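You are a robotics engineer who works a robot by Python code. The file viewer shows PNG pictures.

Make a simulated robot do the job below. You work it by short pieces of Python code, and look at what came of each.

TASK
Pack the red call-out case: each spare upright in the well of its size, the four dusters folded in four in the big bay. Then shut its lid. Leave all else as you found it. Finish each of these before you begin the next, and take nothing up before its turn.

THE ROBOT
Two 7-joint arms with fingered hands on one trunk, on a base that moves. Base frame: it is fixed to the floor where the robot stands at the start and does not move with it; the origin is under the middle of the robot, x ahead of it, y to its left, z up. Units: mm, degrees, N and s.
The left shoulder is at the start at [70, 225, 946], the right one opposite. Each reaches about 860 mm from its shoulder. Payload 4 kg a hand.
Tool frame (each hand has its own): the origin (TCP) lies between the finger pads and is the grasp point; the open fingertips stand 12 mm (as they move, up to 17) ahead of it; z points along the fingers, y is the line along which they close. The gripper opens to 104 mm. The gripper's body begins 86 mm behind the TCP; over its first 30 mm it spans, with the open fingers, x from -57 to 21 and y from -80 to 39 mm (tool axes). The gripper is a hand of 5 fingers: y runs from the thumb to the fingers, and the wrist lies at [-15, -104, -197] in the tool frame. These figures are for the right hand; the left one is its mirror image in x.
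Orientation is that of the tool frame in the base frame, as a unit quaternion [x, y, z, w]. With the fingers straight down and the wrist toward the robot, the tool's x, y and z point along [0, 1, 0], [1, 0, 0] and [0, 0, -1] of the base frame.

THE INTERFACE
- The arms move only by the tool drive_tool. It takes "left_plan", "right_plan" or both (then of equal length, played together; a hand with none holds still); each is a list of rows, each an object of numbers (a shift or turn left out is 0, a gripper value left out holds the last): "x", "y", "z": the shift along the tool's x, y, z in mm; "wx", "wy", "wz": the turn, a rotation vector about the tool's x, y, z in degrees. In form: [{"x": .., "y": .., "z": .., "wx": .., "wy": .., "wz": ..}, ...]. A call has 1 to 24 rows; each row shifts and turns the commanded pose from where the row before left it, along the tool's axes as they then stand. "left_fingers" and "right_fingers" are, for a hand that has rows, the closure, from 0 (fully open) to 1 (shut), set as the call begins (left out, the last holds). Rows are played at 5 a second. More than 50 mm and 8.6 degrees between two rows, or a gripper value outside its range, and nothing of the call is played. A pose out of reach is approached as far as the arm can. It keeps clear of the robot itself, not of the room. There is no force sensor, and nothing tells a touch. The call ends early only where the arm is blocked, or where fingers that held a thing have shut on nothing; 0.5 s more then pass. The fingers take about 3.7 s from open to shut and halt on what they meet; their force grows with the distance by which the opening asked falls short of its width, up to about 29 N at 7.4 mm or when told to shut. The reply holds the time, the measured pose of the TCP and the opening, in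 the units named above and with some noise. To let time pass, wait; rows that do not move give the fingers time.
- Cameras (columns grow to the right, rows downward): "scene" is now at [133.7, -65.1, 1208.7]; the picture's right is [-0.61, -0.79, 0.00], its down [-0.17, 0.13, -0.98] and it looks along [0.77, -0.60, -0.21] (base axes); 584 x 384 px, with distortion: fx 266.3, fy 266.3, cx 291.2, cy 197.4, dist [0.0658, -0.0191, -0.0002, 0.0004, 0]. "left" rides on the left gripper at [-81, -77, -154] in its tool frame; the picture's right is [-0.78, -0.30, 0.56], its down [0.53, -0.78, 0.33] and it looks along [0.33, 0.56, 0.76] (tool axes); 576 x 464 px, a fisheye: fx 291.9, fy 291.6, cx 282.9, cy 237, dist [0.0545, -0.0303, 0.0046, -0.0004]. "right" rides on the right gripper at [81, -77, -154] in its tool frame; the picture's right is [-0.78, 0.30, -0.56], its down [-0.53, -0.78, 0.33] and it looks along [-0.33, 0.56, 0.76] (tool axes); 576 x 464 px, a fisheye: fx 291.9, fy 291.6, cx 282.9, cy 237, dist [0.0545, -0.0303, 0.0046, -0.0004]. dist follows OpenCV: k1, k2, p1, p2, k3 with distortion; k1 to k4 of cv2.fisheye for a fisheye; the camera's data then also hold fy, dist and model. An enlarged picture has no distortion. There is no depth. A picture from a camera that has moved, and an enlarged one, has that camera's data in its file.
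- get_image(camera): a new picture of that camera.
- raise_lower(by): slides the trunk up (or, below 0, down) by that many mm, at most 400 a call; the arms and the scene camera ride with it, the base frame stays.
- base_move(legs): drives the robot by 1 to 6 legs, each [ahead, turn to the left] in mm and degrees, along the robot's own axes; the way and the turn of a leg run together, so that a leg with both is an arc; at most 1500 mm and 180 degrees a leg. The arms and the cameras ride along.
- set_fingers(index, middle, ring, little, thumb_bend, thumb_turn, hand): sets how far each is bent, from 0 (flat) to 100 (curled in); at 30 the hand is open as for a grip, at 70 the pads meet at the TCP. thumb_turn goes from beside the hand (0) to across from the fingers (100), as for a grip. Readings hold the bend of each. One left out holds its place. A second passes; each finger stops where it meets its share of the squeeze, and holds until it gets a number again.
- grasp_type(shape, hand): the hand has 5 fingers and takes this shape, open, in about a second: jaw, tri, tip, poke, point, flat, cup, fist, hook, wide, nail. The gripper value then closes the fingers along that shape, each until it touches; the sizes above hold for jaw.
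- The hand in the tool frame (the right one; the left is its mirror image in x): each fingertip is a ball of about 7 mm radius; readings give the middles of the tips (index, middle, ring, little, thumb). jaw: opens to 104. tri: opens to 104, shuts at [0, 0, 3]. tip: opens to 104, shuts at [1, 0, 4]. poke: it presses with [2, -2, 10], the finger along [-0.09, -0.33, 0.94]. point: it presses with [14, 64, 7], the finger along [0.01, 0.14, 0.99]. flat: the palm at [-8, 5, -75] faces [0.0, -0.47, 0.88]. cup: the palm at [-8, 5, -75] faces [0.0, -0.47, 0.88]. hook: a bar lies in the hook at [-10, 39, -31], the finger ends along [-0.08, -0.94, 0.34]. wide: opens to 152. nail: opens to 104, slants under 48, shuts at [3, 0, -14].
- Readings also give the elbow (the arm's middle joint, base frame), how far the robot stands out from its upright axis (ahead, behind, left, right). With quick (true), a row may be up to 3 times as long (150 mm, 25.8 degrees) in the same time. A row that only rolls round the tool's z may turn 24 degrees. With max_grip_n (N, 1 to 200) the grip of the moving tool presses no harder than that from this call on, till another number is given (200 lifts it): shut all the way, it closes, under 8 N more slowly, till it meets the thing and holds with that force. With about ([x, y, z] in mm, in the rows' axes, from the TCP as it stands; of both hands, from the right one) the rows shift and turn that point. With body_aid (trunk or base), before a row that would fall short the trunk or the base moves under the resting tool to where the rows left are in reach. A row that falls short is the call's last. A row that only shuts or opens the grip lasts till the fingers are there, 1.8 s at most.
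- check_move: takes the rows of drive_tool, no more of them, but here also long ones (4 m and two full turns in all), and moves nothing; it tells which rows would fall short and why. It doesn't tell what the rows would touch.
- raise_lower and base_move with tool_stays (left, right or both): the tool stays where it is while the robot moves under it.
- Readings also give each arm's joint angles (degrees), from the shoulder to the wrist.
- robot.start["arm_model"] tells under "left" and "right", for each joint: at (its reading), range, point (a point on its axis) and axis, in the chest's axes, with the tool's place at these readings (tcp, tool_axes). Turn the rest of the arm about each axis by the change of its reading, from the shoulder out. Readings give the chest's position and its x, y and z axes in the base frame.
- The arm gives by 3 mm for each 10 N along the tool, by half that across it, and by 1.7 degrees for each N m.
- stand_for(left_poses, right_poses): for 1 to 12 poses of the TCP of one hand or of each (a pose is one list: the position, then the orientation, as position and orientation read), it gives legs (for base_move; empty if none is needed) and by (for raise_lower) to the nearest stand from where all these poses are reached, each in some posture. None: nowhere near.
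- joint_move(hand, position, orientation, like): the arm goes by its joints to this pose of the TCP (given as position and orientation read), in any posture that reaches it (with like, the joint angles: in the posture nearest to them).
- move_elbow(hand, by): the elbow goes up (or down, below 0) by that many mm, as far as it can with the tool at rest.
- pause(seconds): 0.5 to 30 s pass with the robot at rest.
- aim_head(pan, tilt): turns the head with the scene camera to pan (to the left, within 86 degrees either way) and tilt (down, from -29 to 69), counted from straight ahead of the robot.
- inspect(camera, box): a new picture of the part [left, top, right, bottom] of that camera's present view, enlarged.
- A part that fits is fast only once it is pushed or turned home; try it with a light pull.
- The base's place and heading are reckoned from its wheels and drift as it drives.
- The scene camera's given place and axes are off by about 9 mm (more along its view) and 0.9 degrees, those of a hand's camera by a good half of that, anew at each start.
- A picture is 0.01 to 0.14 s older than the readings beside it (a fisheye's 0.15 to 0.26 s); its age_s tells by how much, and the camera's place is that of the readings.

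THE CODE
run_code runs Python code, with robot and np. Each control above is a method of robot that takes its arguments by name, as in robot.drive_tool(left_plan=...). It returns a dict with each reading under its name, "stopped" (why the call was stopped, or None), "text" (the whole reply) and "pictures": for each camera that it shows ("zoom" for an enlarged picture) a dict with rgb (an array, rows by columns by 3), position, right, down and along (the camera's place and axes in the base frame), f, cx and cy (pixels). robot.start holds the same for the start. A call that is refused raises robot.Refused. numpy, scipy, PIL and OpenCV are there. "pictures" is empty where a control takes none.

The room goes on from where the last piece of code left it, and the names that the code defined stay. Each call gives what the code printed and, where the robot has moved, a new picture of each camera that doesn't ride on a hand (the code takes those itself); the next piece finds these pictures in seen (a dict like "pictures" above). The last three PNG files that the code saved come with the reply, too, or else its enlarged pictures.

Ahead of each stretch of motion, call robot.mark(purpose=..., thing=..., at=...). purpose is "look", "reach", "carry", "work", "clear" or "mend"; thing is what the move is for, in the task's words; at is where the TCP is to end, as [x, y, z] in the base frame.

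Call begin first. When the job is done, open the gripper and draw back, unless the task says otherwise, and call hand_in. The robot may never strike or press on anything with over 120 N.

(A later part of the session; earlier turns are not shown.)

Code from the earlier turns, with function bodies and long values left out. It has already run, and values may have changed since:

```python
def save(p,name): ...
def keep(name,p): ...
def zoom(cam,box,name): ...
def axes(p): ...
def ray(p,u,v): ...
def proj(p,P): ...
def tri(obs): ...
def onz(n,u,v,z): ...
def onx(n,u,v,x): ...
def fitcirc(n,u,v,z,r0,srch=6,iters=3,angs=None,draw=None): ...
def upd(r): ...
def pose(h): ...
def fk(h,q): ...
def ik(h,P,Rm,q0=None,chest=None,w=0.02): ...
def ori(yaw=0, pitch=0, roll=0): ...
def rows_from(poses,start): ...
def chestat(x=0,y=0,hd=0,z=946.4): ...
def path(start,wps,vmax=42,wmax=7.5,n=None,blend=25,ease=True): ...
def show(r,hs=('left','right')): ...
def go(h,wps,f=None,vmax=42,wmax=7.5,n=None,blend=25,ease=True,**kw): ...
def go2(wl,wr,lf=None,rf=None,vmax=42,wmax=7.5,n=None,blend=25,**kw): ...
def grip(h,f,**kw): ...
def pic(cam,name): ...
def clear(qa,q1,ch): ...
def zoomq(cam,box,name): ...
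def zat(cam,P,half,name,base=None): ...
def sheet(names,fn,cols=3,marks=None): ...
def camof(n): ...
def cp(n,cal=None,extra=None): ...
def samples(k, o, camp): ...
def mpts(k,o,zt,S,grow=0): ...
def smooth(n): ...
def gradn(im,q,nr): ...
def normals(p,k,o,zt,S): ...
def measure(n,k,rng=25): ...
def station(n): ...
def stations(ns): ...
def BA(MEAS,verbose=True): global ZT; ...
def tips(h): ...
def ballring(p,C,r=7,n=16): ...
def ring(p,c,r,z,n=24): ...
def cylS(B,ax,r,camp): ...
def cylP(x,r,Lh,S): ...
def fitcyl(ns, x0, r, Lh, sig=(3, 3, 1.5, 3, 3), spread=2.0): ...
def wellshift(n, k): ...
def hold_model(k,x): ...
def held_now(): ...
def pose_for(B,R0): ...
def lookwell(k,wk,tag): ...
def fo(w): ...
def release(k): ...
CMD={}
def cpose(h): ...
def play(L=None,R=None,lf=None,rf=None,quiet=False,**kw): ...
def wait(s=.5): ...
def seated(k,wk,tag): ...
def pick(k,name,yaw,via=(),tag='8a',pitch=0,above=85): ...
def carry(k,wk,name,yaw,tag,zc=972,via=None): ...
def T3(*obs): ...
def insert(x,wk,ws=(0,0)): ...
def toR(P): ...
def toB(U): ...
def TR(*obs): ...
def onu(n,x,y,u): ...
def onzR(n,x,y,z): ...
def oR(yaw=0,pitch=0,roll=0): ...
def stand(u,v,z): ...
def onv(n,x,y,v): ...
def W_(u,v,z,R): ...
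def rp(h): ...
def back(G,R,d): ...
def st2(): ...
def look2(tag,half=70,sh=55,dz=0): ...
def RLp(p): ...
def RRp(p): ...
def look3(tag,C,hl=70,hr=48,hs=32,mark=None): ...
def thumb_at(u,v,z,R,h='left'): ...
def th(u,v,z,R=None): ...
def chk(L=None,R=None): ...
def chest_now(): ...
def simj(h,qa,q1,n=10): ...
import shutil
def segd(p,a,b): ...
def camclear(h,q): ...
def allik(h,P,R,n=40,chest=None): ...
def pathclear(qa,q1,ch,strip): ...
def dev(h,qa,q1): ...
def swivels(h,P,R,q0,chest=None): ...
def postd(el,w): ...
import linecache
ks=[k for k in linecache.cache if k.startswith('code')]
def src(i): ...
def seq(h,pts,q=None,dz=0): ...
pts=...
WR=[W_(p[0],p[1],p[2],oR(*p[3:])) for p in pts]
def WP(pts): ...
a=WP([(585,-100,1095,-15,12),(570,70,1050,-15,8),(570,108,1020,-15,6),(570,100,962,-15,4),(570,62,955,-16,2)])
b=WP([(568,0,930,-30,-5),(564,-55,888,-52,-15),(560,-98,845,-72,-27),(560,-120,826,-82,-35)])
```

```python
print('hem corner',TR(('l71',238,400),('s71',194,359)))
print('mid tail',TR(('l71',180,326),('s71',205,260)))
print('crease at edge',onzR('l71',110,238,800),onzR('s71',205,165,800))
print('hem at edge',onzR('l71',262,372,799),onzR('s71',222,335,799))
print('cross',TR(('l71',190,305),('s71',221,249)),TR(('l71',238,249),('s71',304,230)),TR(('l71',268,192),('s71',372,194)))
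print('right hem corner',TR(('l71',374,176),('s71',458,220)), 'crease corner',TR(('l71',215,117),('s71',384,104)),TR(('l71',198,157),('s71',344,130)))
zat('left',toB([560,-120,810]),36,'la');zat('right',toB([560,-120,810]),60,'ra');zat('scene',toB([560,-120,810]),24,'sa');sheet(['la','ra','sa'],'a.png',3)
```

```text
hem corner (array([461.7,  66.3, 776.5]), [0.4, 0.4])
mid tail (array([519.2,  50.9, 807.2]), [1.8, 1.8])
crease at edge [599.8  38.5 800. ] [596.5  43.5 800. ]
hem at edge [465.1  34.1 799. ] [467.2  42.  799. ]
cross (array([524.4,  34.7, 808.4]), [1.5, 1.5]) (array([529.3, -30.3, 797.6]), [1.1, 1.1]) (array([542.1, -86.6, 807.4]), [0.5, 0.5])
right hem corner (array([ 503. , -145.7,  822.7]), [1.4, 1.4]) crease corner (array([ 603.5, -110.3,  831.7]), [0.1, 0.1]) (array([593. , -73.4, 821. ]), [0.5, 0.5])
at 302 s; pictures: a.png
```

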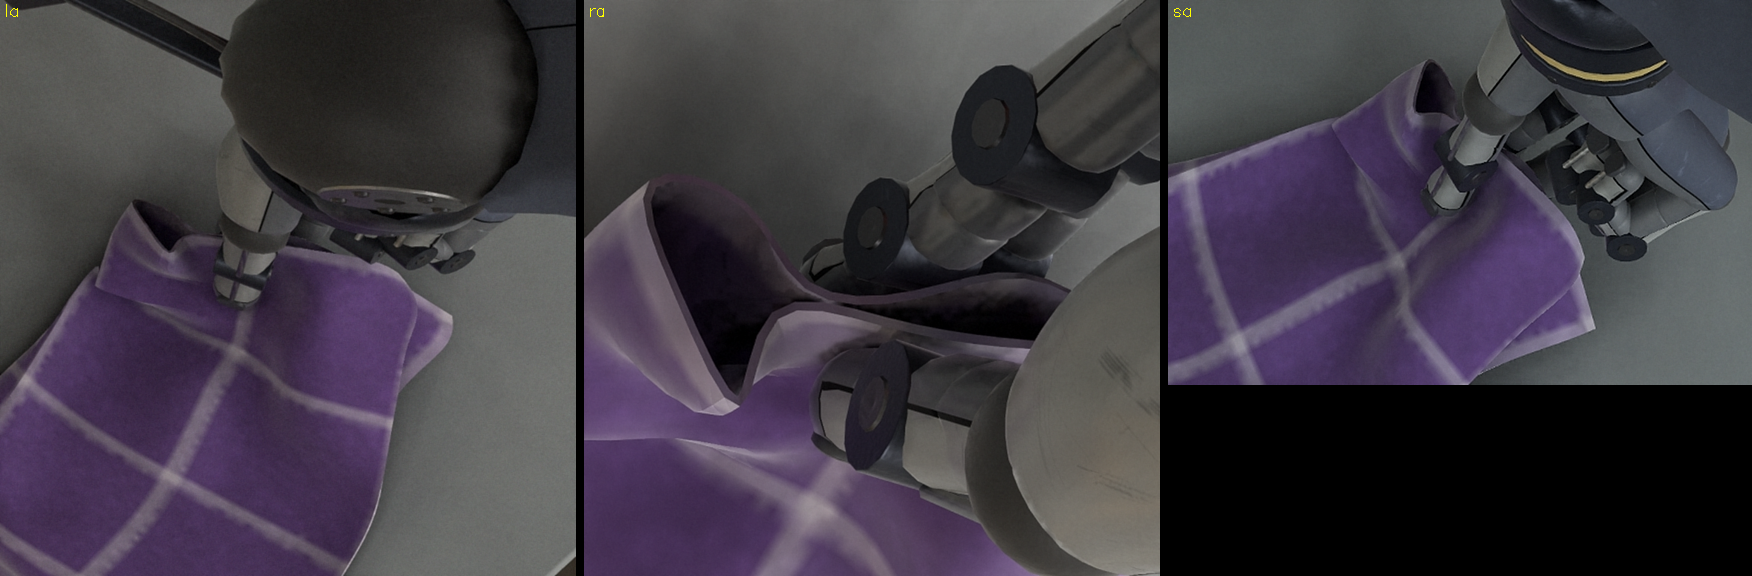

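```python
go('right',WP([(556,-137,824,-86,-36)]),n=3)
robot.mark(purpose='clear',thing='purple duster',at=toB([556,-200,850]).tolist())
X=WP([(556,-139,824,-86,-36),(556,-141,825,-86,-36),(556,-145,826,-86,-35),(557,-151,826,-86,-33),(558,-158,826,-85,-30),(559,-167,826,-84,-27),(560,-177,828,-82,-24),(560,-188,836,-78,-22),(560,-197,850,-74,-20)])
play(R=X,rf=fo(32)); wait(0.8); st2()
look3('72',toB([545,-50,800]),hl=70,hr=150,hs=55)
```

```text
right [569.5, -58.4, 824.2] w 0.0 q [18.0, 20.3, -39.6, 84.4, 25.8, -87.1, 120.3] el [326.0, -292.0, 1082.0]
right [581.6, -117.2, 850.5] w 31.2 q [22.0, 26.5, -47.3, 90.4, 18.3, -94.7, 115.0] el [345.0, -322.0, 1102.0]
left [ 609.9   40.1 1380.3] w 37.4 [[-9.8, 24.8, 3.0], [9.0, 24.7, 3.8], [0.1, -26.2, 2.4]]
right [ 559.6 -196.9  850.1] w 31.2 [[10.1, 22.5, 3.9], [-7.6, 24.3, 3.9], [-0.7, -23.8, 2.4]]
at 306 s; pictures: scene, a.png
```

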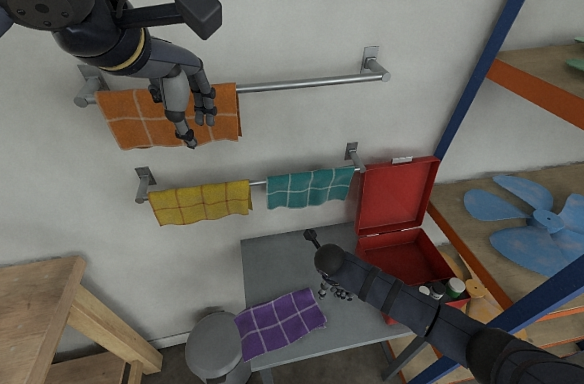

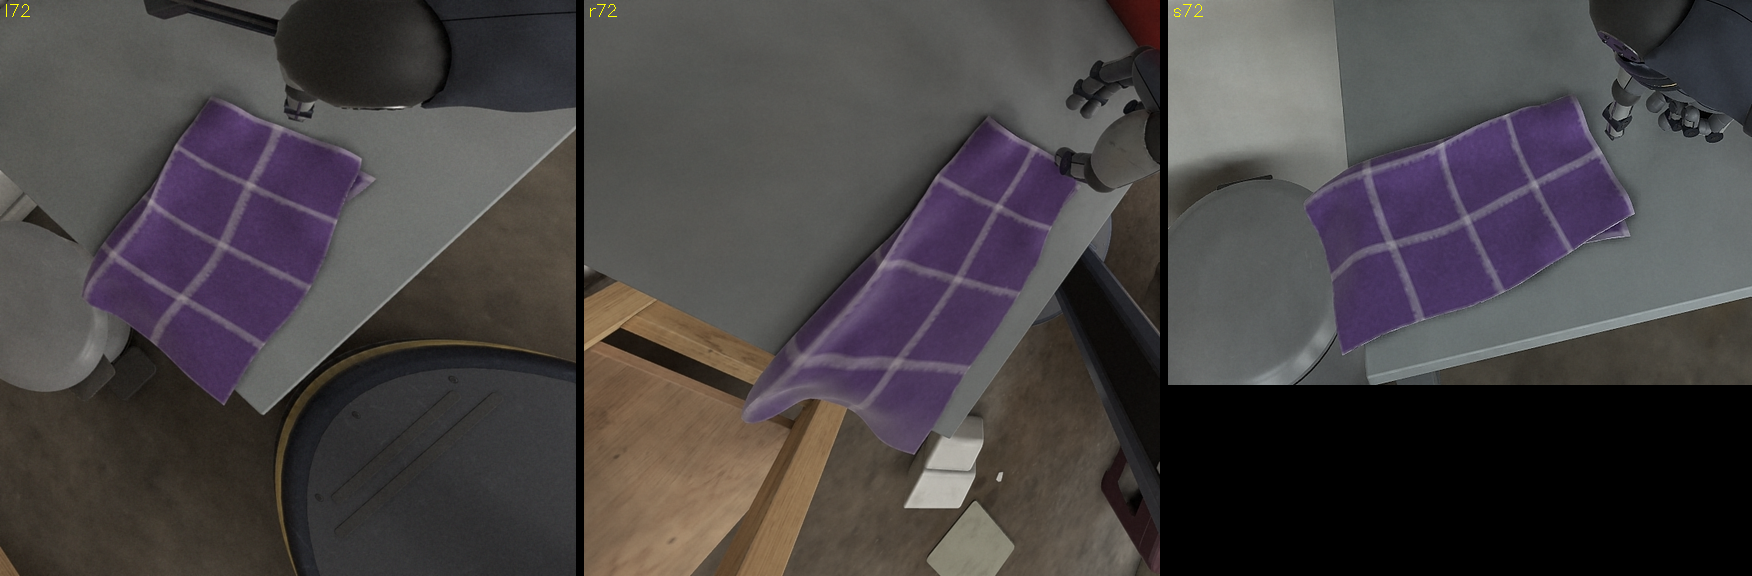

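```python
print('far right',TR(('l72',210,98),('r72',405,117),('s72',408,97)))
print('near right top',TR(('l72',361,158),('s72',466,212)),'bottom',TR(('l72',375,179),('s72',461,236)))
print('near left',TR(('l72',224,403),('r72',330,453),('s72',176,353)))
print('far left',TR(('l72',83,293),('r72',160,417),('s72',137,206)))
print('mid left',TR(('l72',155,340),('r72',277,405),('s72',164,278)))
for a,b,c in [((182,298),(311,365),(223,245)),((224,244),(375,280),(299,219)),((249,187),(414,208),(367,185))]:
    print('cross',TR(('l72',*a),('r72',*b),('s72',*c)))
print('edge',onzR('l72',263,413,797),onzR('s72',201,378,797),onzR('s72',178,150,797))
```

```text
far right (array([ 611.1, -155.7,  799.1]), [1.7, 1.4, 2.9])
near right top (array([ 505.1, -178.6,  803.3]), [0.1, 0.1]) bottom (array([ 489.7, -170.4,  798.7]), [0.2, 0.2])
near left (array([454.8,  57.3, 796.8]), [0.6, 1.1, 0.6])
far left (array([571.6,  78.6, 789.5]), [3.5, 1.2, 3.1])
mid left (array([511.3,  61. , 782.7]), [1.5, 2.3, 2.1])
cross (array([520.2,  14.2, 803.3]), [0.7, 1.1, 0.6])
cross (array([526.9, -47.7, 803.2]), [0.9, 0.5, 0.5])
cross (array([ 543.3, -105. ,  799.5]), [0.9, 0.7, 1.4])
edge [435.5  40.4 797. ] [434.8  40.6 797. ] [604.9  42.6 797. ]
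at 306 s; pictures: none, as the robot has not moved
```

```python
wr=WP([(560,-225,920,-55,-12),(548,-300,1110,45,10,5)])
wl=WP([(560,130,1230,-35,10),(505,170,1020,-68,38)])
seq('right',wr);q=seq('left',wl)
RH=oR(-83,76,0); tt=np.array([0,-40.5,3.])
seq('left',[W_(505,170,870,oR(-68,38)),th(503,105,752),th(510,52,752),W_(514,55,804,RH),W_(520,22,868,oR(-83,36)),W_(535,-55,884,oR(-83,-8)),W_(550,-140,830,oR(-83,-22))],q,-150)
chk(wl,wr)
```

```text
[ 560. -225.  920.] q [ 26.  36. -51. 105.  18. -99. 102.] e 0.0 el [ 303. -413. 1132.] wr [ 513. -183. 1135.]
[ 548. -300. 1110.] q [  3.  42.  12. 118.  76. -81. -26.] e 0.0 el [ 202. -458. 1137.] wr [ 473. -418. 1284.]
[ 560.  130. 1230.] q [ 98.  64. -93. 134.  65. -54.  45.] e 0.0 el [ 332.  506. 1399.] wr [ 456.  221. 1406.]
[ 505.  170. 1020.] q [  70.   71. -119.  109.   27.   31.   27.] e 0.0 el [ 284.  524. 1325.] wr [ 443.  364. 1111.]
[505. 170. 870.] q [  70.   71. -119.  109.   27.   31.   27.] e 0.0 el [ 284.  524. 1175.] wr [443. 364. 961.]
[504.  98. 792.] q [  41.   34. -109.   52.   32.   92.   22.] e 0.0 el [ 355.  385. 1008.] wr [492. 315. 738.]
[511.  45. 792.] q [  42.   29. -108.   54.   33.   86.   21.] e 0.0 el [ 365.  361. 1000.] wr [499. 262. 738.]
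[514.  55. 804.] q [  43.   32. -108.   57.   33.   86.   21.] e 0.0 el [ 366.  374. 1010.] wr [502. 272. 750.]
[520.  22. 868.] q [  77.   46. -122.  104.   31.   24.   29.] e 0.0 el [ 405.  442. 1160.] wr [510. 223. 966.]
[535. -55. 884.] q [  93.   17. -118.  101.   87.  -34.    2.] e 0.0 el [ 493.  295. 1235.] wr [ 541.   22. 1094.]
[ 550. -140.  830.] q [  85.   -8. -117.   72.   95.  -48.   -4.] e 0.0 el [ 494.  155. 1190.] wr [ 562. -115. 1052.]
every row is in reach
at 306 s; pictures: scene
```

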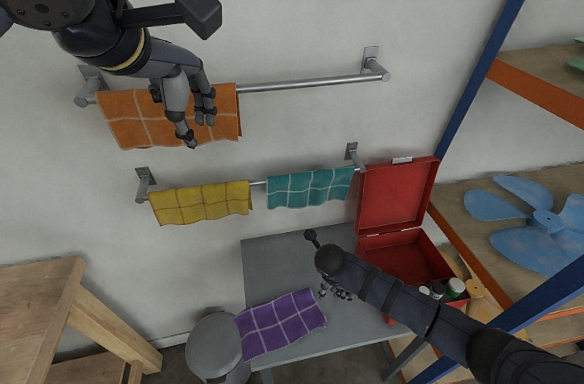

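```python
wl=WP([(560,100,1200,-30,8),(505,140,985,-70,42)])
robot.mark(purpose='reach',thing='purple duster',at=toB([514,55,804]).tolist())
if chk(wl,wr):
    go2(wl,wr,lf=fo(66),vmax=42,wmax=8)
    r=upd(robot.raise_lower(by=-150)); CMD.clear(); show(r)
    a=[th(505,100,756),th(507,85,750)]
    if chk(a+[th(511,52,752),W_(514,55,804,RH)]):
        go('left',a,vmax=28); wait(0.5); st2(); print(toR(tips('left')).round())
        look3('73',toB([515,60,780]),hl=80,hr=60,hs=36)
```

```text
every row is in reach
left [479.2, 209.5, 985.2] w 65.0 q [34.7, 65.2, -81.8, 101.4, 6.9, 32.8, 38.7] el [189.0, 540.0, 1249.0]
right [583.9, -221.8, 1109.6] w 31.2 q [31.7, 85.7, -46.9, 117.7, 103.0, -35.1, -25.0] el [280.0, -527.0, 1350.0]
left [479.0, 209.2, 835.5] w 65.0 q [33.3, 65.1, -80.1, 101.5, 5.4, 32.4, 39.7] el [187.0, 540.0, 1098.0]
right [584.0, -221.1, 961.0] w 31.2 q [33.7, 85.7, -48.9, 117.7, 102.9, -34.9, -24.8] el [280.0, -527.0, 1201.0]
every row is in reach
left [491.9, 147.4, 790.2] w 65.0 q [28.0, 31.8, -76.8, 51.4, 7.5, 86.1, 33.5] el [257.0, 414.0, 973.0]
left [507.7  77.8 790.1] w 65.0 [[-8.6, 40.4, 4.0], [9.0, 40.0, 3.5], [0.3, -40.6, 2.8]]
right [ 547.7 -300.3  959.9] w 31.2 [[10.1, 22.5, 3.9], [-7.6, 24.3, 3.9], [-0.7, -23.8, 2.4]]
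[[501.  63. 828.]
 [518.  66. 828.]
 [526. 135. 797.]
 [537. 144. 797.]
 [507.  85. 750.]]
at 315 s; pictures: scene, a.png
```

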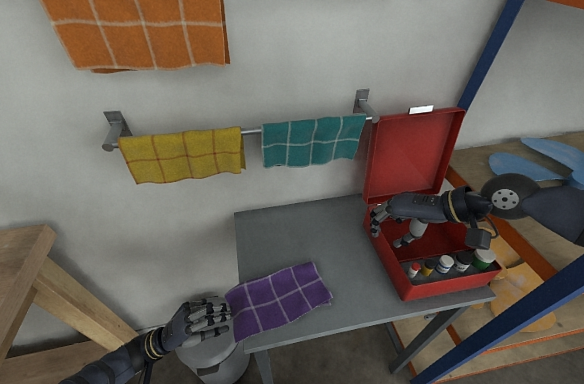

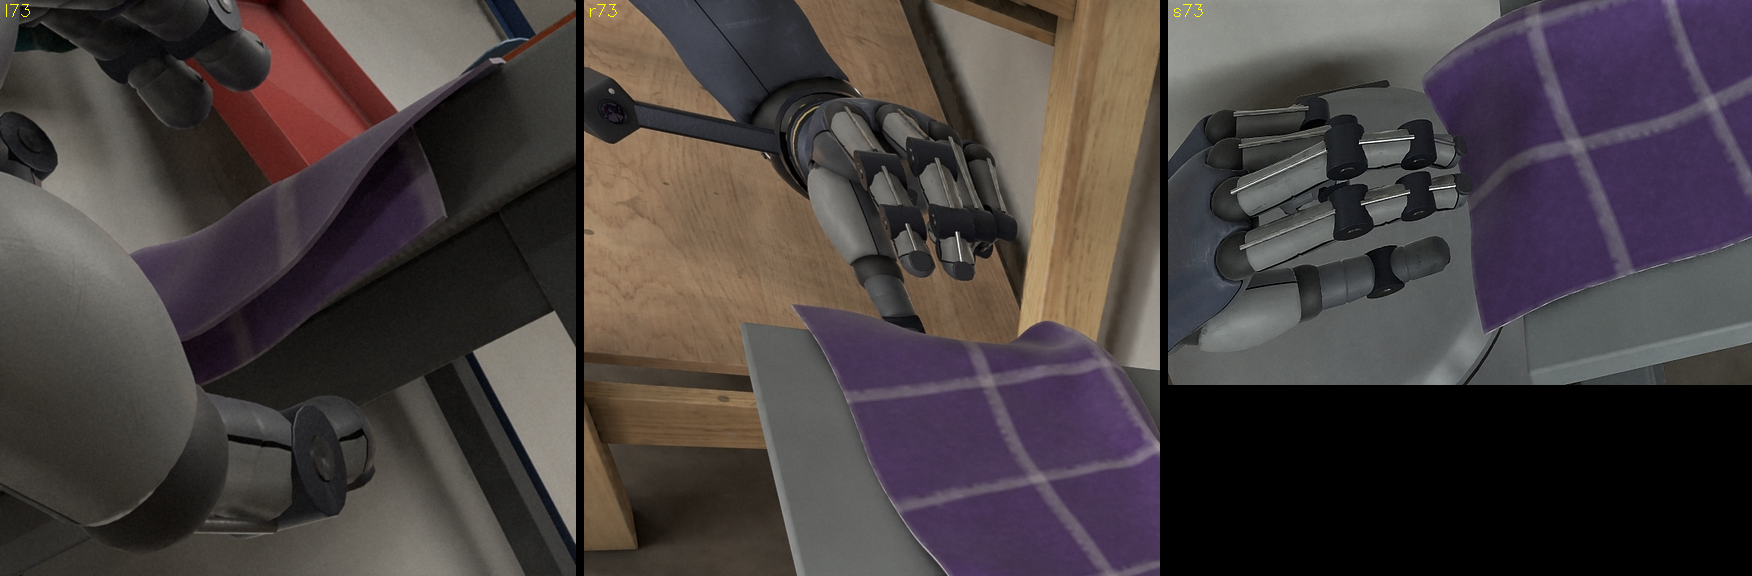

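```python
for v in (44,48,54):
    print(v,onv('l73',446,217,v).round(),onv('l73',245,367,v).round(),onv('l73',205,383,v).round())
print(onv('l73',272,285,62).round(), onv('l73',300,340,41).round(),onv('l73',470,225,41).round())
```

```text
44 [482.  44. 777.] [547.  44. 770.] [560.  44. 771.]
48 [480.  48. 776.] [544.  48. 770.] [557.  48. 771.]
54 [478.  54. 776.] [539.  54. 769.] [552.  54. 770.]
[518.  62. 781.] [531.  41. 769.] [479.  41. 773.]
at 315 s; pictures: none, as the robot has not moved
```

```python
U=514
X=[th(U-3,76,749),th(U-2,65,748),th(U,54,748),th(U,45,749),th(U,40,752),th(U,42,756),th(U,47,759),th(U,52,763),th(U,57,769),th(U,60,775),th(U,61,779)]
play(L=X); print(rp('left'))
p=rp('left')
X=[W_(U,p[1]+(55.5-p[1])*min(i/6,1),p[2]+(805-p[2])*min(max(i-1,0)/8,1),RH) for i in range(1,14)]
play(L=X,lf=1,max_grip_n=9); wait(); st2()
look3('74',toB([515,55,800]),hl=80,hr=60,hs=36)
```

```text
left [502.7, 125.6, 819.1] w 65.0 q [28.5, 34.1, -75.4, 60.9, 7.7, 78.6, 34.3] el [255.0, 426.0, 980.0]
[515.3  54.4 819.1]
left [501.8, 127.1, 806.3] w 0.0 q [29.2, 32.4, -77.7, 56.9, 9.2, 81.2, 33.2] el [260.0, 418.0, 976.0]
left [514.6  56.  806.3] w 0.0 [[-9.2, 2.8, 3.8], [7.7, 3.9, 4.2], [-1.2, -11.2, 3.7]]
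right [ 547.3 -300.2  960. ] w 31.2 [[10.1, 22.5, 3.9], [-7.6, 24.3, 3.9], [-0.7, -23.8, 2.4]]
at 324 s; pictures: scene, a.png
```

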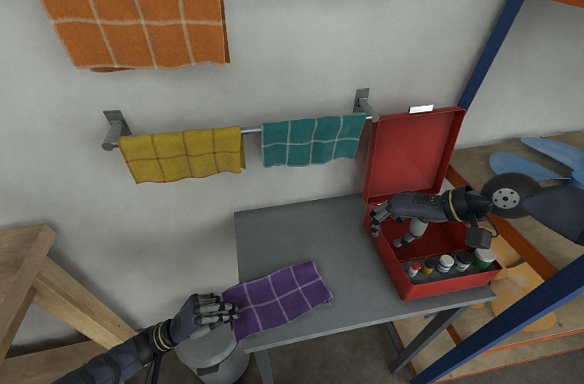

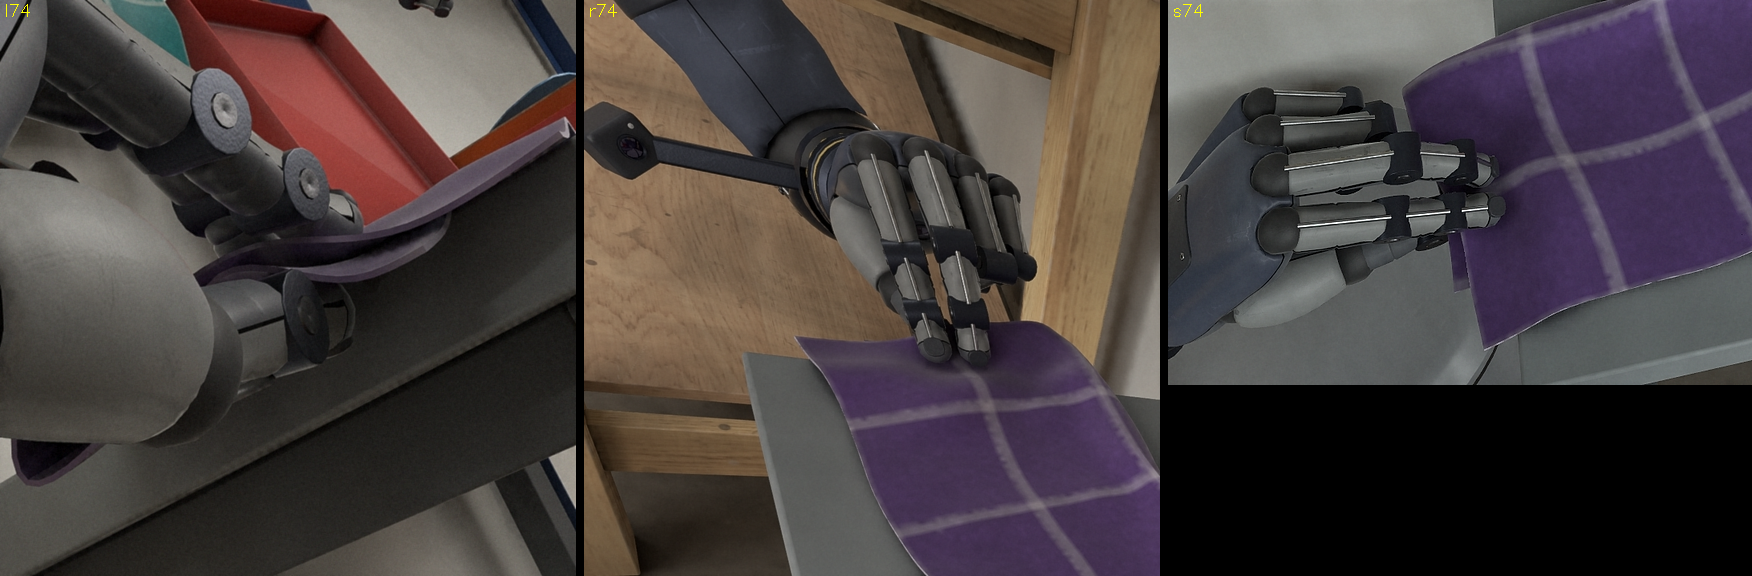

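```python
robot.mark(purpose='work',thing='purple duster',at=toB([549,-142,830]).tolist())
wl=WP([(516,48,835,-83,62),(521,20,868,-82,36),(528,-22,886,-80,8),(534,-56,886,-79,-8),(542,-104,866,-78,-18),(548,-138,834,-77,-24)])
if chk(wl):
    go('left',wl,vmax=20,wmax=6.5); wait(); st2()
    look3('75',toB([545,-110,820]),hl=130,hr=70,hs=42)
```

```text
every row is in reach
left [560.9, -61.0, 831.4] w 0.0 q [81.4, -6.9, -111.3, 71.7, 87.2, -55.5, 4.1] el [465.0, 226.0, 1170.0]
left [ 547.3 -138.4  831.3] w 0.0 [[-8.8, 2.3, 3.4], [7.0, 4.2, 5.1], [1.0, -11.3, 3.5]]
right [ 547.8 -300.5  959.8] w 31.2 [[10.1, 22.5, 3.9], [-7.6, 24.3, 3.9], [-0.7, -23.8, 2.4]]
at 330 s; pictures: scene, a.png
```

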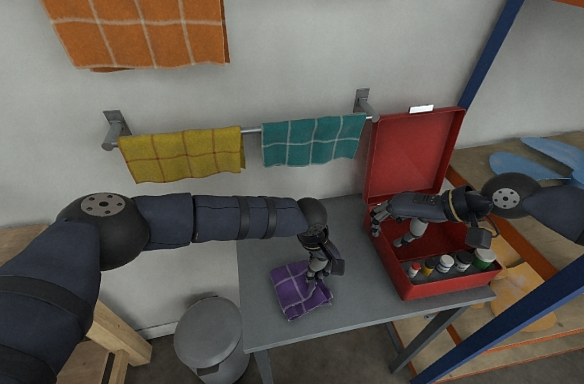

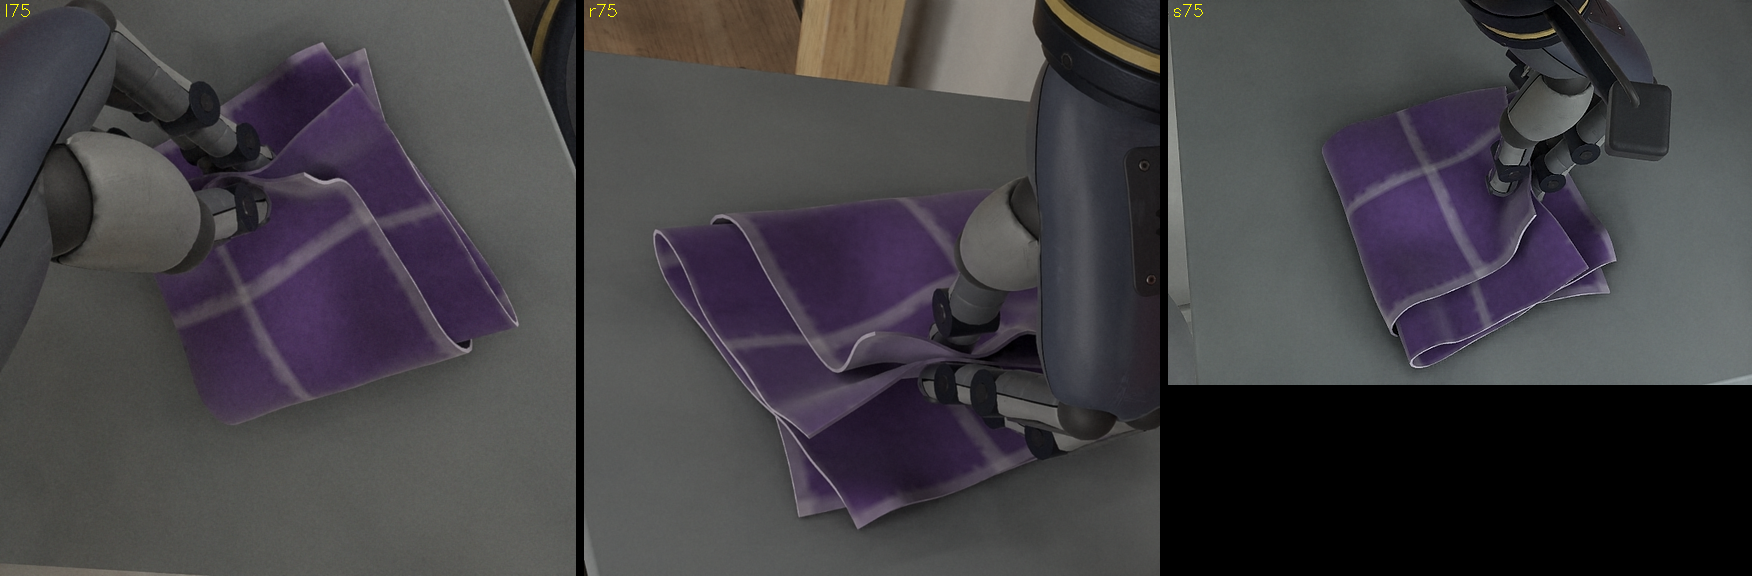

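```python
def T3(tag,a,b,c):
    o=[(n+tag,*p) for n,p in zip('lrs',(a,b,c)) if p]
    r=TR(*o); return r[0].round(),r[1]
print('top inner corner',T3('75',(359,86),(224,436),(419,269)))
print('top outer corner',T3('75',(304,173),(290,333),(367,215)))
print('bottom inner',T3('75',(325,43),(275,526),(447,260)))
print('bottom outer',T3('75',(366,49),(215,515),(441,292)))
print('c2 inner',T3('75',(517,323),(70,234),(247,366)),'c2 outer',T3('75',(470,347),(128,219),(226,332)))
print('c2 far',T3('75',(226,423),None,(156,148)),'c2 mid',T3('75',(308,400),(319,199),(182,215)))
```

```text
Traceback (most recent call last):
  File "code133", line 4, in <module>
    print('top inner corner',T3('75',(359,86),(224,436),(419,269)))
                             ~~^^^^^^^^^^^^^^^^^^^^^^^^^^^^^^^^^^^
  File "code133", line 3, in T3
    r=TR(*o); return r[0].round(),r[1]
  File "code37", line 6, in TR
    P,e=T3(*obs); return toR(P).round(1),e
        ~~^^^^^^
TypeError: T3() missing 1 required positional argument: 'c'
at 330 s; pictures: none, as the robot has not moved
```

```python
import ast
for k in ks:
    s=''.join(linecache.cache[k][2])
    if 'def T3(' in s:
        for nd in ast.parse(s).body:
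            if isinstance(nd,ast.FunctionDef) and nd.name=='T3':
                t=ast.get_source_segment(s,nd); print(k,t); exec(t,globals())
def M3(tag,a,b,c):
    o=[(n+tag,*p) for n,p in zip('lrs',(a,b,c)) if p]
    r=TR(*o); return r[0].round().tolist(),r[1]
print('top inner corner',M3('75',(359,86),(224,436),(419,269)))
print('top outer corner',M3('75',(304,173),(290,333),(367,215)))
print('bottom inner',M3('75',(325,43),(275,526),(447,260)))
print('bottom outer',M3('75',(366,49),(215,515),(441,292)))
print('c2 inner',M3('75',(517,323),(70,234),(247,366)),'c2 outer',M3('75',(470,347),(128,219),(226,332)))
print('c2 far',M3('75',(226,423),None,(156,148)),'c2 mid',M3('75',(308,400),(319,199),(182,215)))
```

```text
code32 def T3(*obs): return tri([(cp(n),u,v) for n,u,v in obs])
top inner corner ([492.0, -157.0, 826.0], [0.8, 0.4, 0.4])
top outer corner ([514.0, -135.0, 848.0], [0.4, 0.1, 0.4])
bottom inner ([504.0, -179.0, 799.0], [1.4, 0.8, 0.6])
bottom outer ([489.0, -171.0, 799.0], [0.9, 0.4, 0.6])
c2 inner ([469.0, -64.0, 813.0], [1.0, 0.7, 1.4]) c2 outer ([487.0, -57.0, 813.0], [0.4, 0.8, 1.0])
c2 far ([593.0, -38.0, 815.0], [1.0, 1.0]) c2 mid ([553.0, -45.0, 815.0], [1.0, 2.1, 2.6])
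at 330 s; pictures: none, as the robot has not moved
```

```python
X=WP([(549,-143,831,-77,-28),(550,-148,830,-77,-33),(550,-150,830,-77,-35),(550,-152,830,-77,-35),(550,-156,830,-77,-34),(549,-162,829,-77,-32),(547,-169,828,-77,-29),(544,-178,827,-77,-25),(541,-188,827,-77,-21),(539,-198,830,-77,-17),(538,-205,845,-77,-13)])
if chk(X):
    play(L=X[:2])
    robot.mark(purpose='clear',thing='purple duster',at=toB([538,-205,845]).tolist())
    play(L=X[2:],lf=fo(30)); wait(0.8); st2()
    look3('76',toB([545,-115,810]),hl=140,hr=70,hs=42)
```

```text
every row is in reach
left [566.2, -69.0, 829.6] w 0.0 q [76.8, -14.6, -106.9, 58.1, 86.1, -68.1, -2.0] el [455.0, 181.0, 1149.0]
left [561.7, -128.0, 844.7] w 30.2 q [66.0, -7.5, -90.2, 71.4, 65.1, -61.3, 3.2] el [442.0, 218.0, 1094.0]
left [ 538.3 -205.   844.2] w 30.2 [[-8.5, 22.1, 3.7], [8.9, 22.1, 3.9], [-0.1, -23.2, 2.7]]
right [ 547.7 -300.6  959.8] w 31.2 [[10.1, 22.5, 3.9], [-7.6, 24.3, 3.9], [-0.7, -23.8, 2.4]]
at 335 s; pictures: scene, a.png
```

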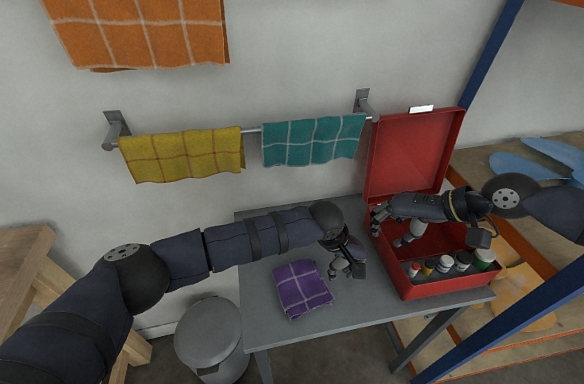

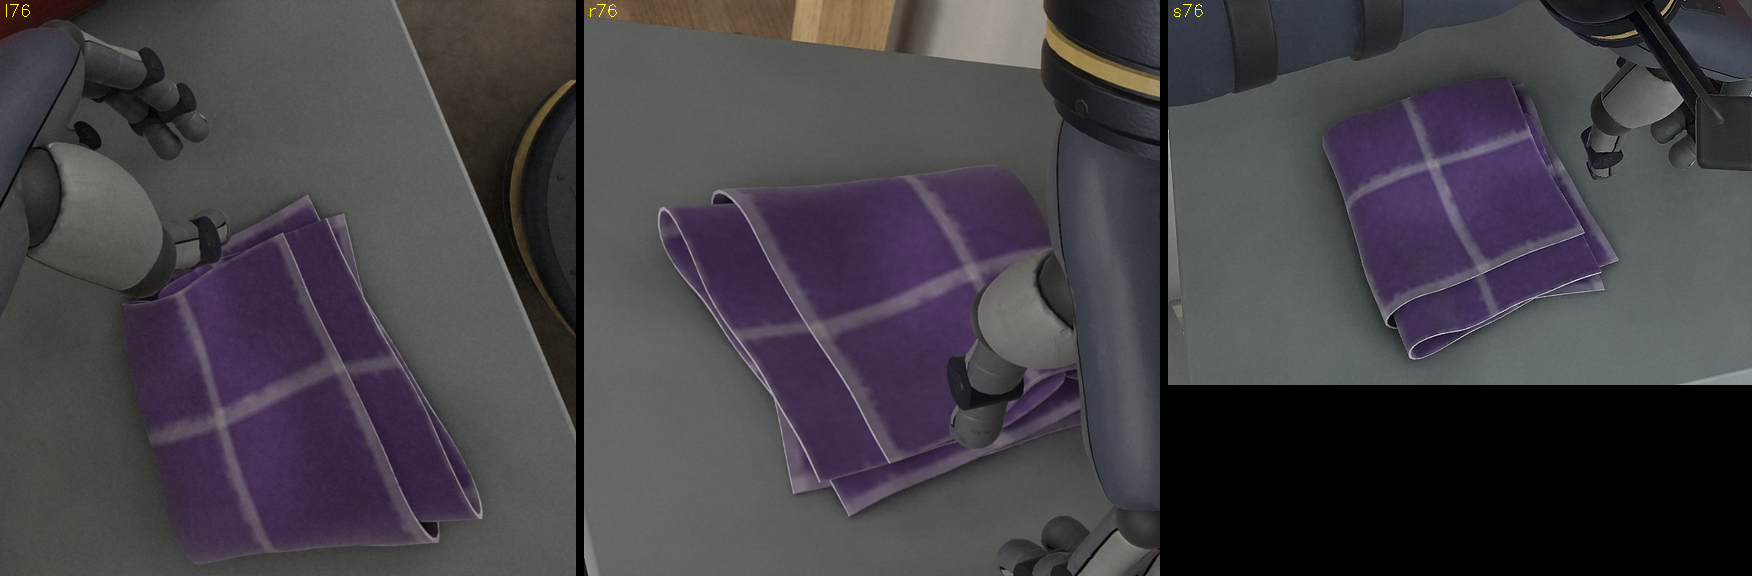

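```python
print('c2 inner',M3('76',(482,517),(75,211),(245,359)),'c2 outer',M3('76',(438,541),(129,193),(222,326)))
print('c2 mid',M3('76',(268,550),(322,177),(183,203)),'cross',M3('76',(220,417),(393,272),(266,164)))
print('top corner',M3('76',(283,233),(306,462),(416,234)),M3('76',(327,218),(234,480),(433,273)),'far top',M3('76',(124,304),None,(339,78)))
print('hem line',M3('76',(340,367),(237,331),(314,270)))
C=toB([480,-65,808])
zat('left',C,40,'la');zat('right',C,28,'ra');zat('scene',C,14,'sa');sheet(['la','ra','sa'],'a.png',3)
```

```text
c2 inner ([471.0, -67.0, 812.0], [1.1, 1.3, 2.1]) c2 outer ([488.0, -59.0, 813.0], [0.9, 1.0, 1.6])
c2 mid ([555.0, -52.0, 815.0], [1.2, 0.5, 1.7]) cross ([567.0, -99.0, 814.0], [1.1, 1.4, 0.5])
top corner ([517.0, -170.0, 803.0], [0.6, 0.7, 0.1]) ([494.0, -173.0, 804.0], [0.5, 0.3, 0.3]) far top ([611.0, -152.0, 812.0], [0.4, 0.4])
hem line ([510.0, -112.0, 802.0], [1.5, 1.4, 0.4])
at 335 s; pictures: a.png
```

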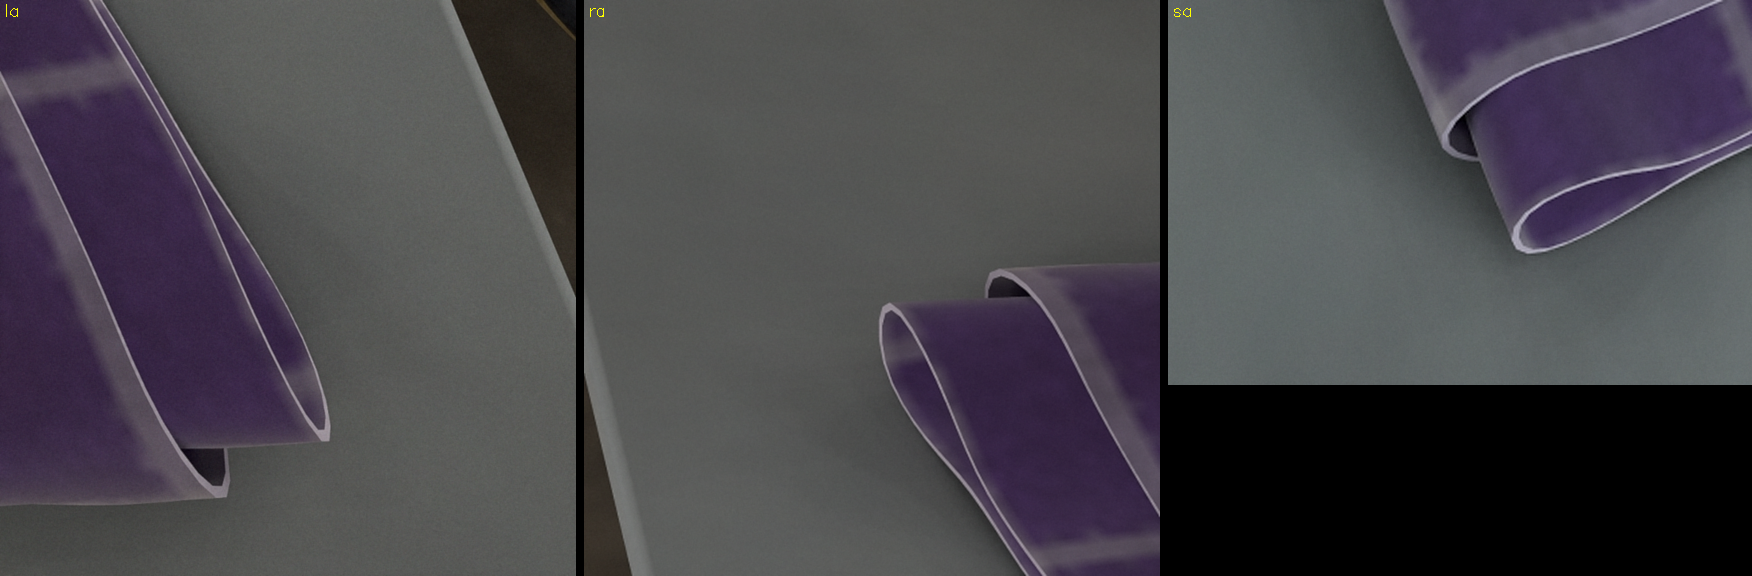

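```python
for p in [(221,322),(203,268),(183,210),(168,175),(156,142)]: print(onzR('s76',*p,810).round(1))
for p in [(436,543),(380,545),(320,548),(268,552),(220,560)]: print('l',onzR('l76',*p,812).round(1))
RP=oR(99,-8,0)
wl=WP([(540,-170,940,-72,-8),(560,40,1050,-45,10),(570,150,1080,-30,15)])
wr=WP([(548,-300,965,50,8,4),(545,-220,935,80,0),(537,-80,860,99,-8),(537,-60,816,99,-8)])
seq('left',wl);q=seq('right',wr)
seq('right',[(545,-100,930,95,-8),(600,-330,1030,90,-15),(612,-480,1010,90,-20),(612,-500,915,90,-20),(612,-455,865,90,-28),(612,-410,830,90,-35)],q)
chk(wl,wr)
```

```text
[489.8 -59.8 810. ]
[518.7 -55.9 810. ]
[552.  -51.1 810. ]
[573.5 -46.5 810. ]
[594.4 -43.1 810. ]
l [489.9 -57.  812. ]
l [510.4 -54.7 812. ]
l [534.9 -51.6 812. ]
l [558.6 -48.1 812. ]
l [583.2 -43.  812. ]
[ 540. -170.  940.] q [ 72.   3. -84.  90.  65. -67.  14.] e 0.0 el [ 487.  214. 1128.] wr [ 531.  -93. 1150.]
[ 560.   40. 1050.] q [ 69.  45. -66. 129.  56. -67.  37.] e 0.0 el [ 403.  439. 1145.] wr [ 474.  148. 1226.]
[ 570.  150. 1080.] q [ 67.  66. -60. 136.  56. -62.  43.] e 0.0 el [ 313.  512. 1177.] wr [ 446.  239. 1243.]
[ 548. -300.  965.] q [ 36.  84. -48. 116. 105. -42. -30.] e 0.0 el [ 212. -559. 1192.] wr [ 485. -418. 1144.]
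[ 545. -220.  935.] q [ 48.  63. -56. 112.  96. -64. -43.] e 0.0 el [ 300. -520. 1125.] wr [ 542. -325. 1132.]
[537. -80. 860.] q [ 53.  36. -70. 103.  80. -70. -41.] e 0.0 el [ 396. -414. 1065.] wr [ 564. -153. 1070.]
[537. -60. 816.] q [ 50.  32. -72.  98.  76. -66. -43.] e 0.0 el [ 396. -393. 1045.] wr [ 564. -133. 1026.]
[ 545. -100.  930.] q [ 58.  40. -65. 108.  85. -76. -35.] e 0.0 el [ 400. -433. 1096.] wr [ 567. -174. 1140.]
[ 600. -330. 1030.] q [ 68.  60. -56.  93.  99. -94. -58.] e 0.0 el [ 344. -509. 1168.] wr [ 615. -380. 1248.]
[ 612. -480. 1010.] q [ 69.  65. -57.  74.  95. -98. -81.] e 0.0 el [ 321. -524. 1179.] wr [ 627. -511. 1231.]
[ 612. -500.  915.] q [ 60.  63. -59.  68.  94. -88. -89.] e 0.0 el [ 317. -520. 1152.] wr [ 627. -531. 1136.]
[ 612. -455.  865.] q [ 56.  60. -63.  77.  84. -81. -77.] e 0.0 el [ 325. -510. 1133.] wr [ 627. -455. 1088.]
[ 612. -410.  830.] q [ 54.  55. -68.  82.  73. -79. -66.] e 0.0 el [ 343. -492. 1113.] wr [ 627. -382. 1051.]
every row is in reach
at 335 s; pictures: scene
```

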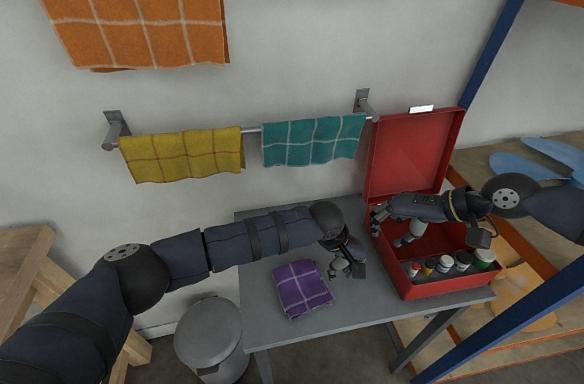

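```python
nrm=np.array([-np.sin(np.radians(9)),np.cos(np.radians(9))])   # outward normal of crease (u,v)
A=np.array([536,-52.5]); T=A-9*nrm
RP=oR(99,-8,0)
XL=path(pose('left'),WP([(540,-170,930,-72,-8),(550,70,1020,-48,10)]),vmax=42,wmax=8)
XR=[pose('right')]*3+path(pose('right'),WP([(545,-210,935,78,0),(T[0]+2,T[1]-12,868,99,-8),(T[0],T[1],836,99,-8)]),vmax=34,wmax=8)
robot.mark(purpose='reach',thing='purple duster',at=toB([T[0],T[1],816]).tolist())
if chk(XL,XR):
    play(L=XL,R=XR,rf=fo(32)); wait(); st2(); print(toR(tips('right')).round(1))
    look3('77',toB([T[0],T[1],818]),hl=50,hr=60,hs=24)
```

```text
every row is in reach
left [534.5, 145.6, 1020.6] w 30.2 q [67.5, 53.5, -70.8, 131.3, 57.4, -57.9, 31.9] el [300.0, 518.0, 1151.0]
right [540.4, 14.9, 835.9] w 31.2 q [49.5, 32.5, -69.0, 99.8, 75.5, -70.0, -42.0] el [446.0, -335.0, 1044.0]
left [ 549.6   69.8 1020.6] w 30.2 [[-8.5, 22.1, 3.7], [8.9, 22.1, 3.9], [-0.1, -23.2, 2.7]]
right [537.6 -61.1 835.7] w 31.2 [[10.1, 22.5, 3.9], [-7.6, 24.3, 3.9], [-0.7, -23.8, 2.4]]
[[524.2 -41.3 828.7]
 [541.4 -36.7 828.5]
 [562.4 -56.  891.1]
 [573.  -55.2 898.4]
 [542.1 -84.6 836.6]]
at 338 s; pictures: scene, a.png
```

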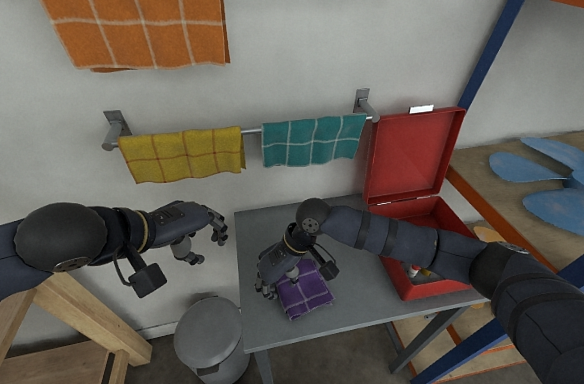

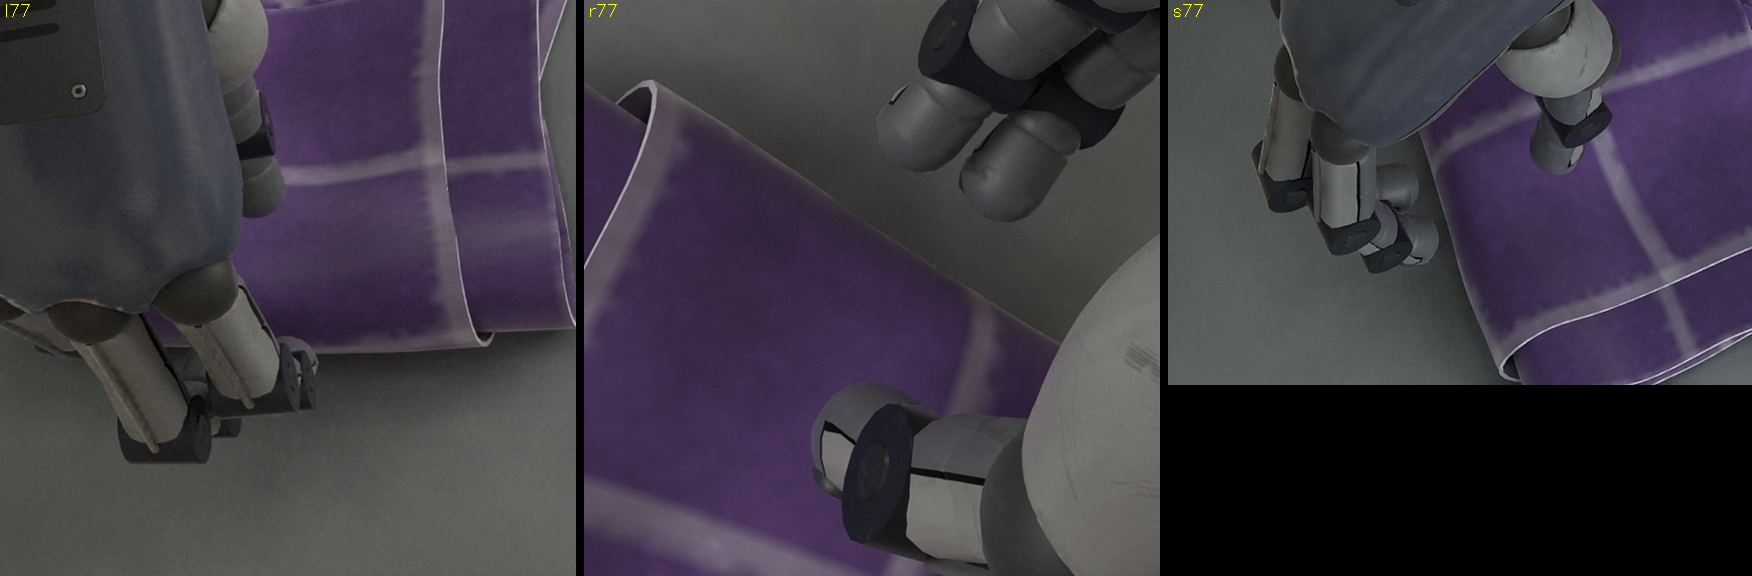

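```python
RP=oR(99,-4,0)
go('right',[W_(T[0],T[1]+1,815.3,RP)],n=4)
look3('78',toB([T[0],T[1],812]),hl=50,hr=60,hs=24); shutil.copy('a.png','b.png')
T0=T+[0,1]
X=[W_(*(T0-nrm*15.5*min(i/6,1)),815.3+1.5*min(i/6,1),RP) for i in range(1,9)]
play(R=X,rf=1,max_grip_n=8); wait(); st2(); print(toR(tips('right')).round(1))
look3('79',toB([T[0],T[1]-15,812]),hl=50,hr=60,hs=24)
```

```text
right [540.6, 14.9, 815.4] w 31.2 q [46.1, 33.3, -67.9, 97.4, 77.5, -65.5, -47.1] el [434.1, -341.0, 1033.0]
right [545.5, 0.2, 817.5] w 0.0 q [46.0, 35.3, -67.1, 97.7, 79.0, -65.9, -48.9] el [431.0, -352.0, 1037.0]
left [ 549.4   69.7 1020.7] w 30.2 [[-8.5, 22.1, 3.7], [8.9, 22.1, 3.9], [-0.1, -23.2, 2.7]]
right [540.2 -75.5 817.6] w 0.0 [[9.9, 1.3, 3.7], [-8.5, 6.1, 5.0], [-2.1, -11.0, 3.7]]
[[530.3 -76.  813.8]
 [547.8 -68.6 812.2]
 [565.  -74.5 880.8]
 [575.9 -72.2 886.6]
 [544.  -86.3 814.7]]
at 342 s; pictures: scene, b.png, a.png
```

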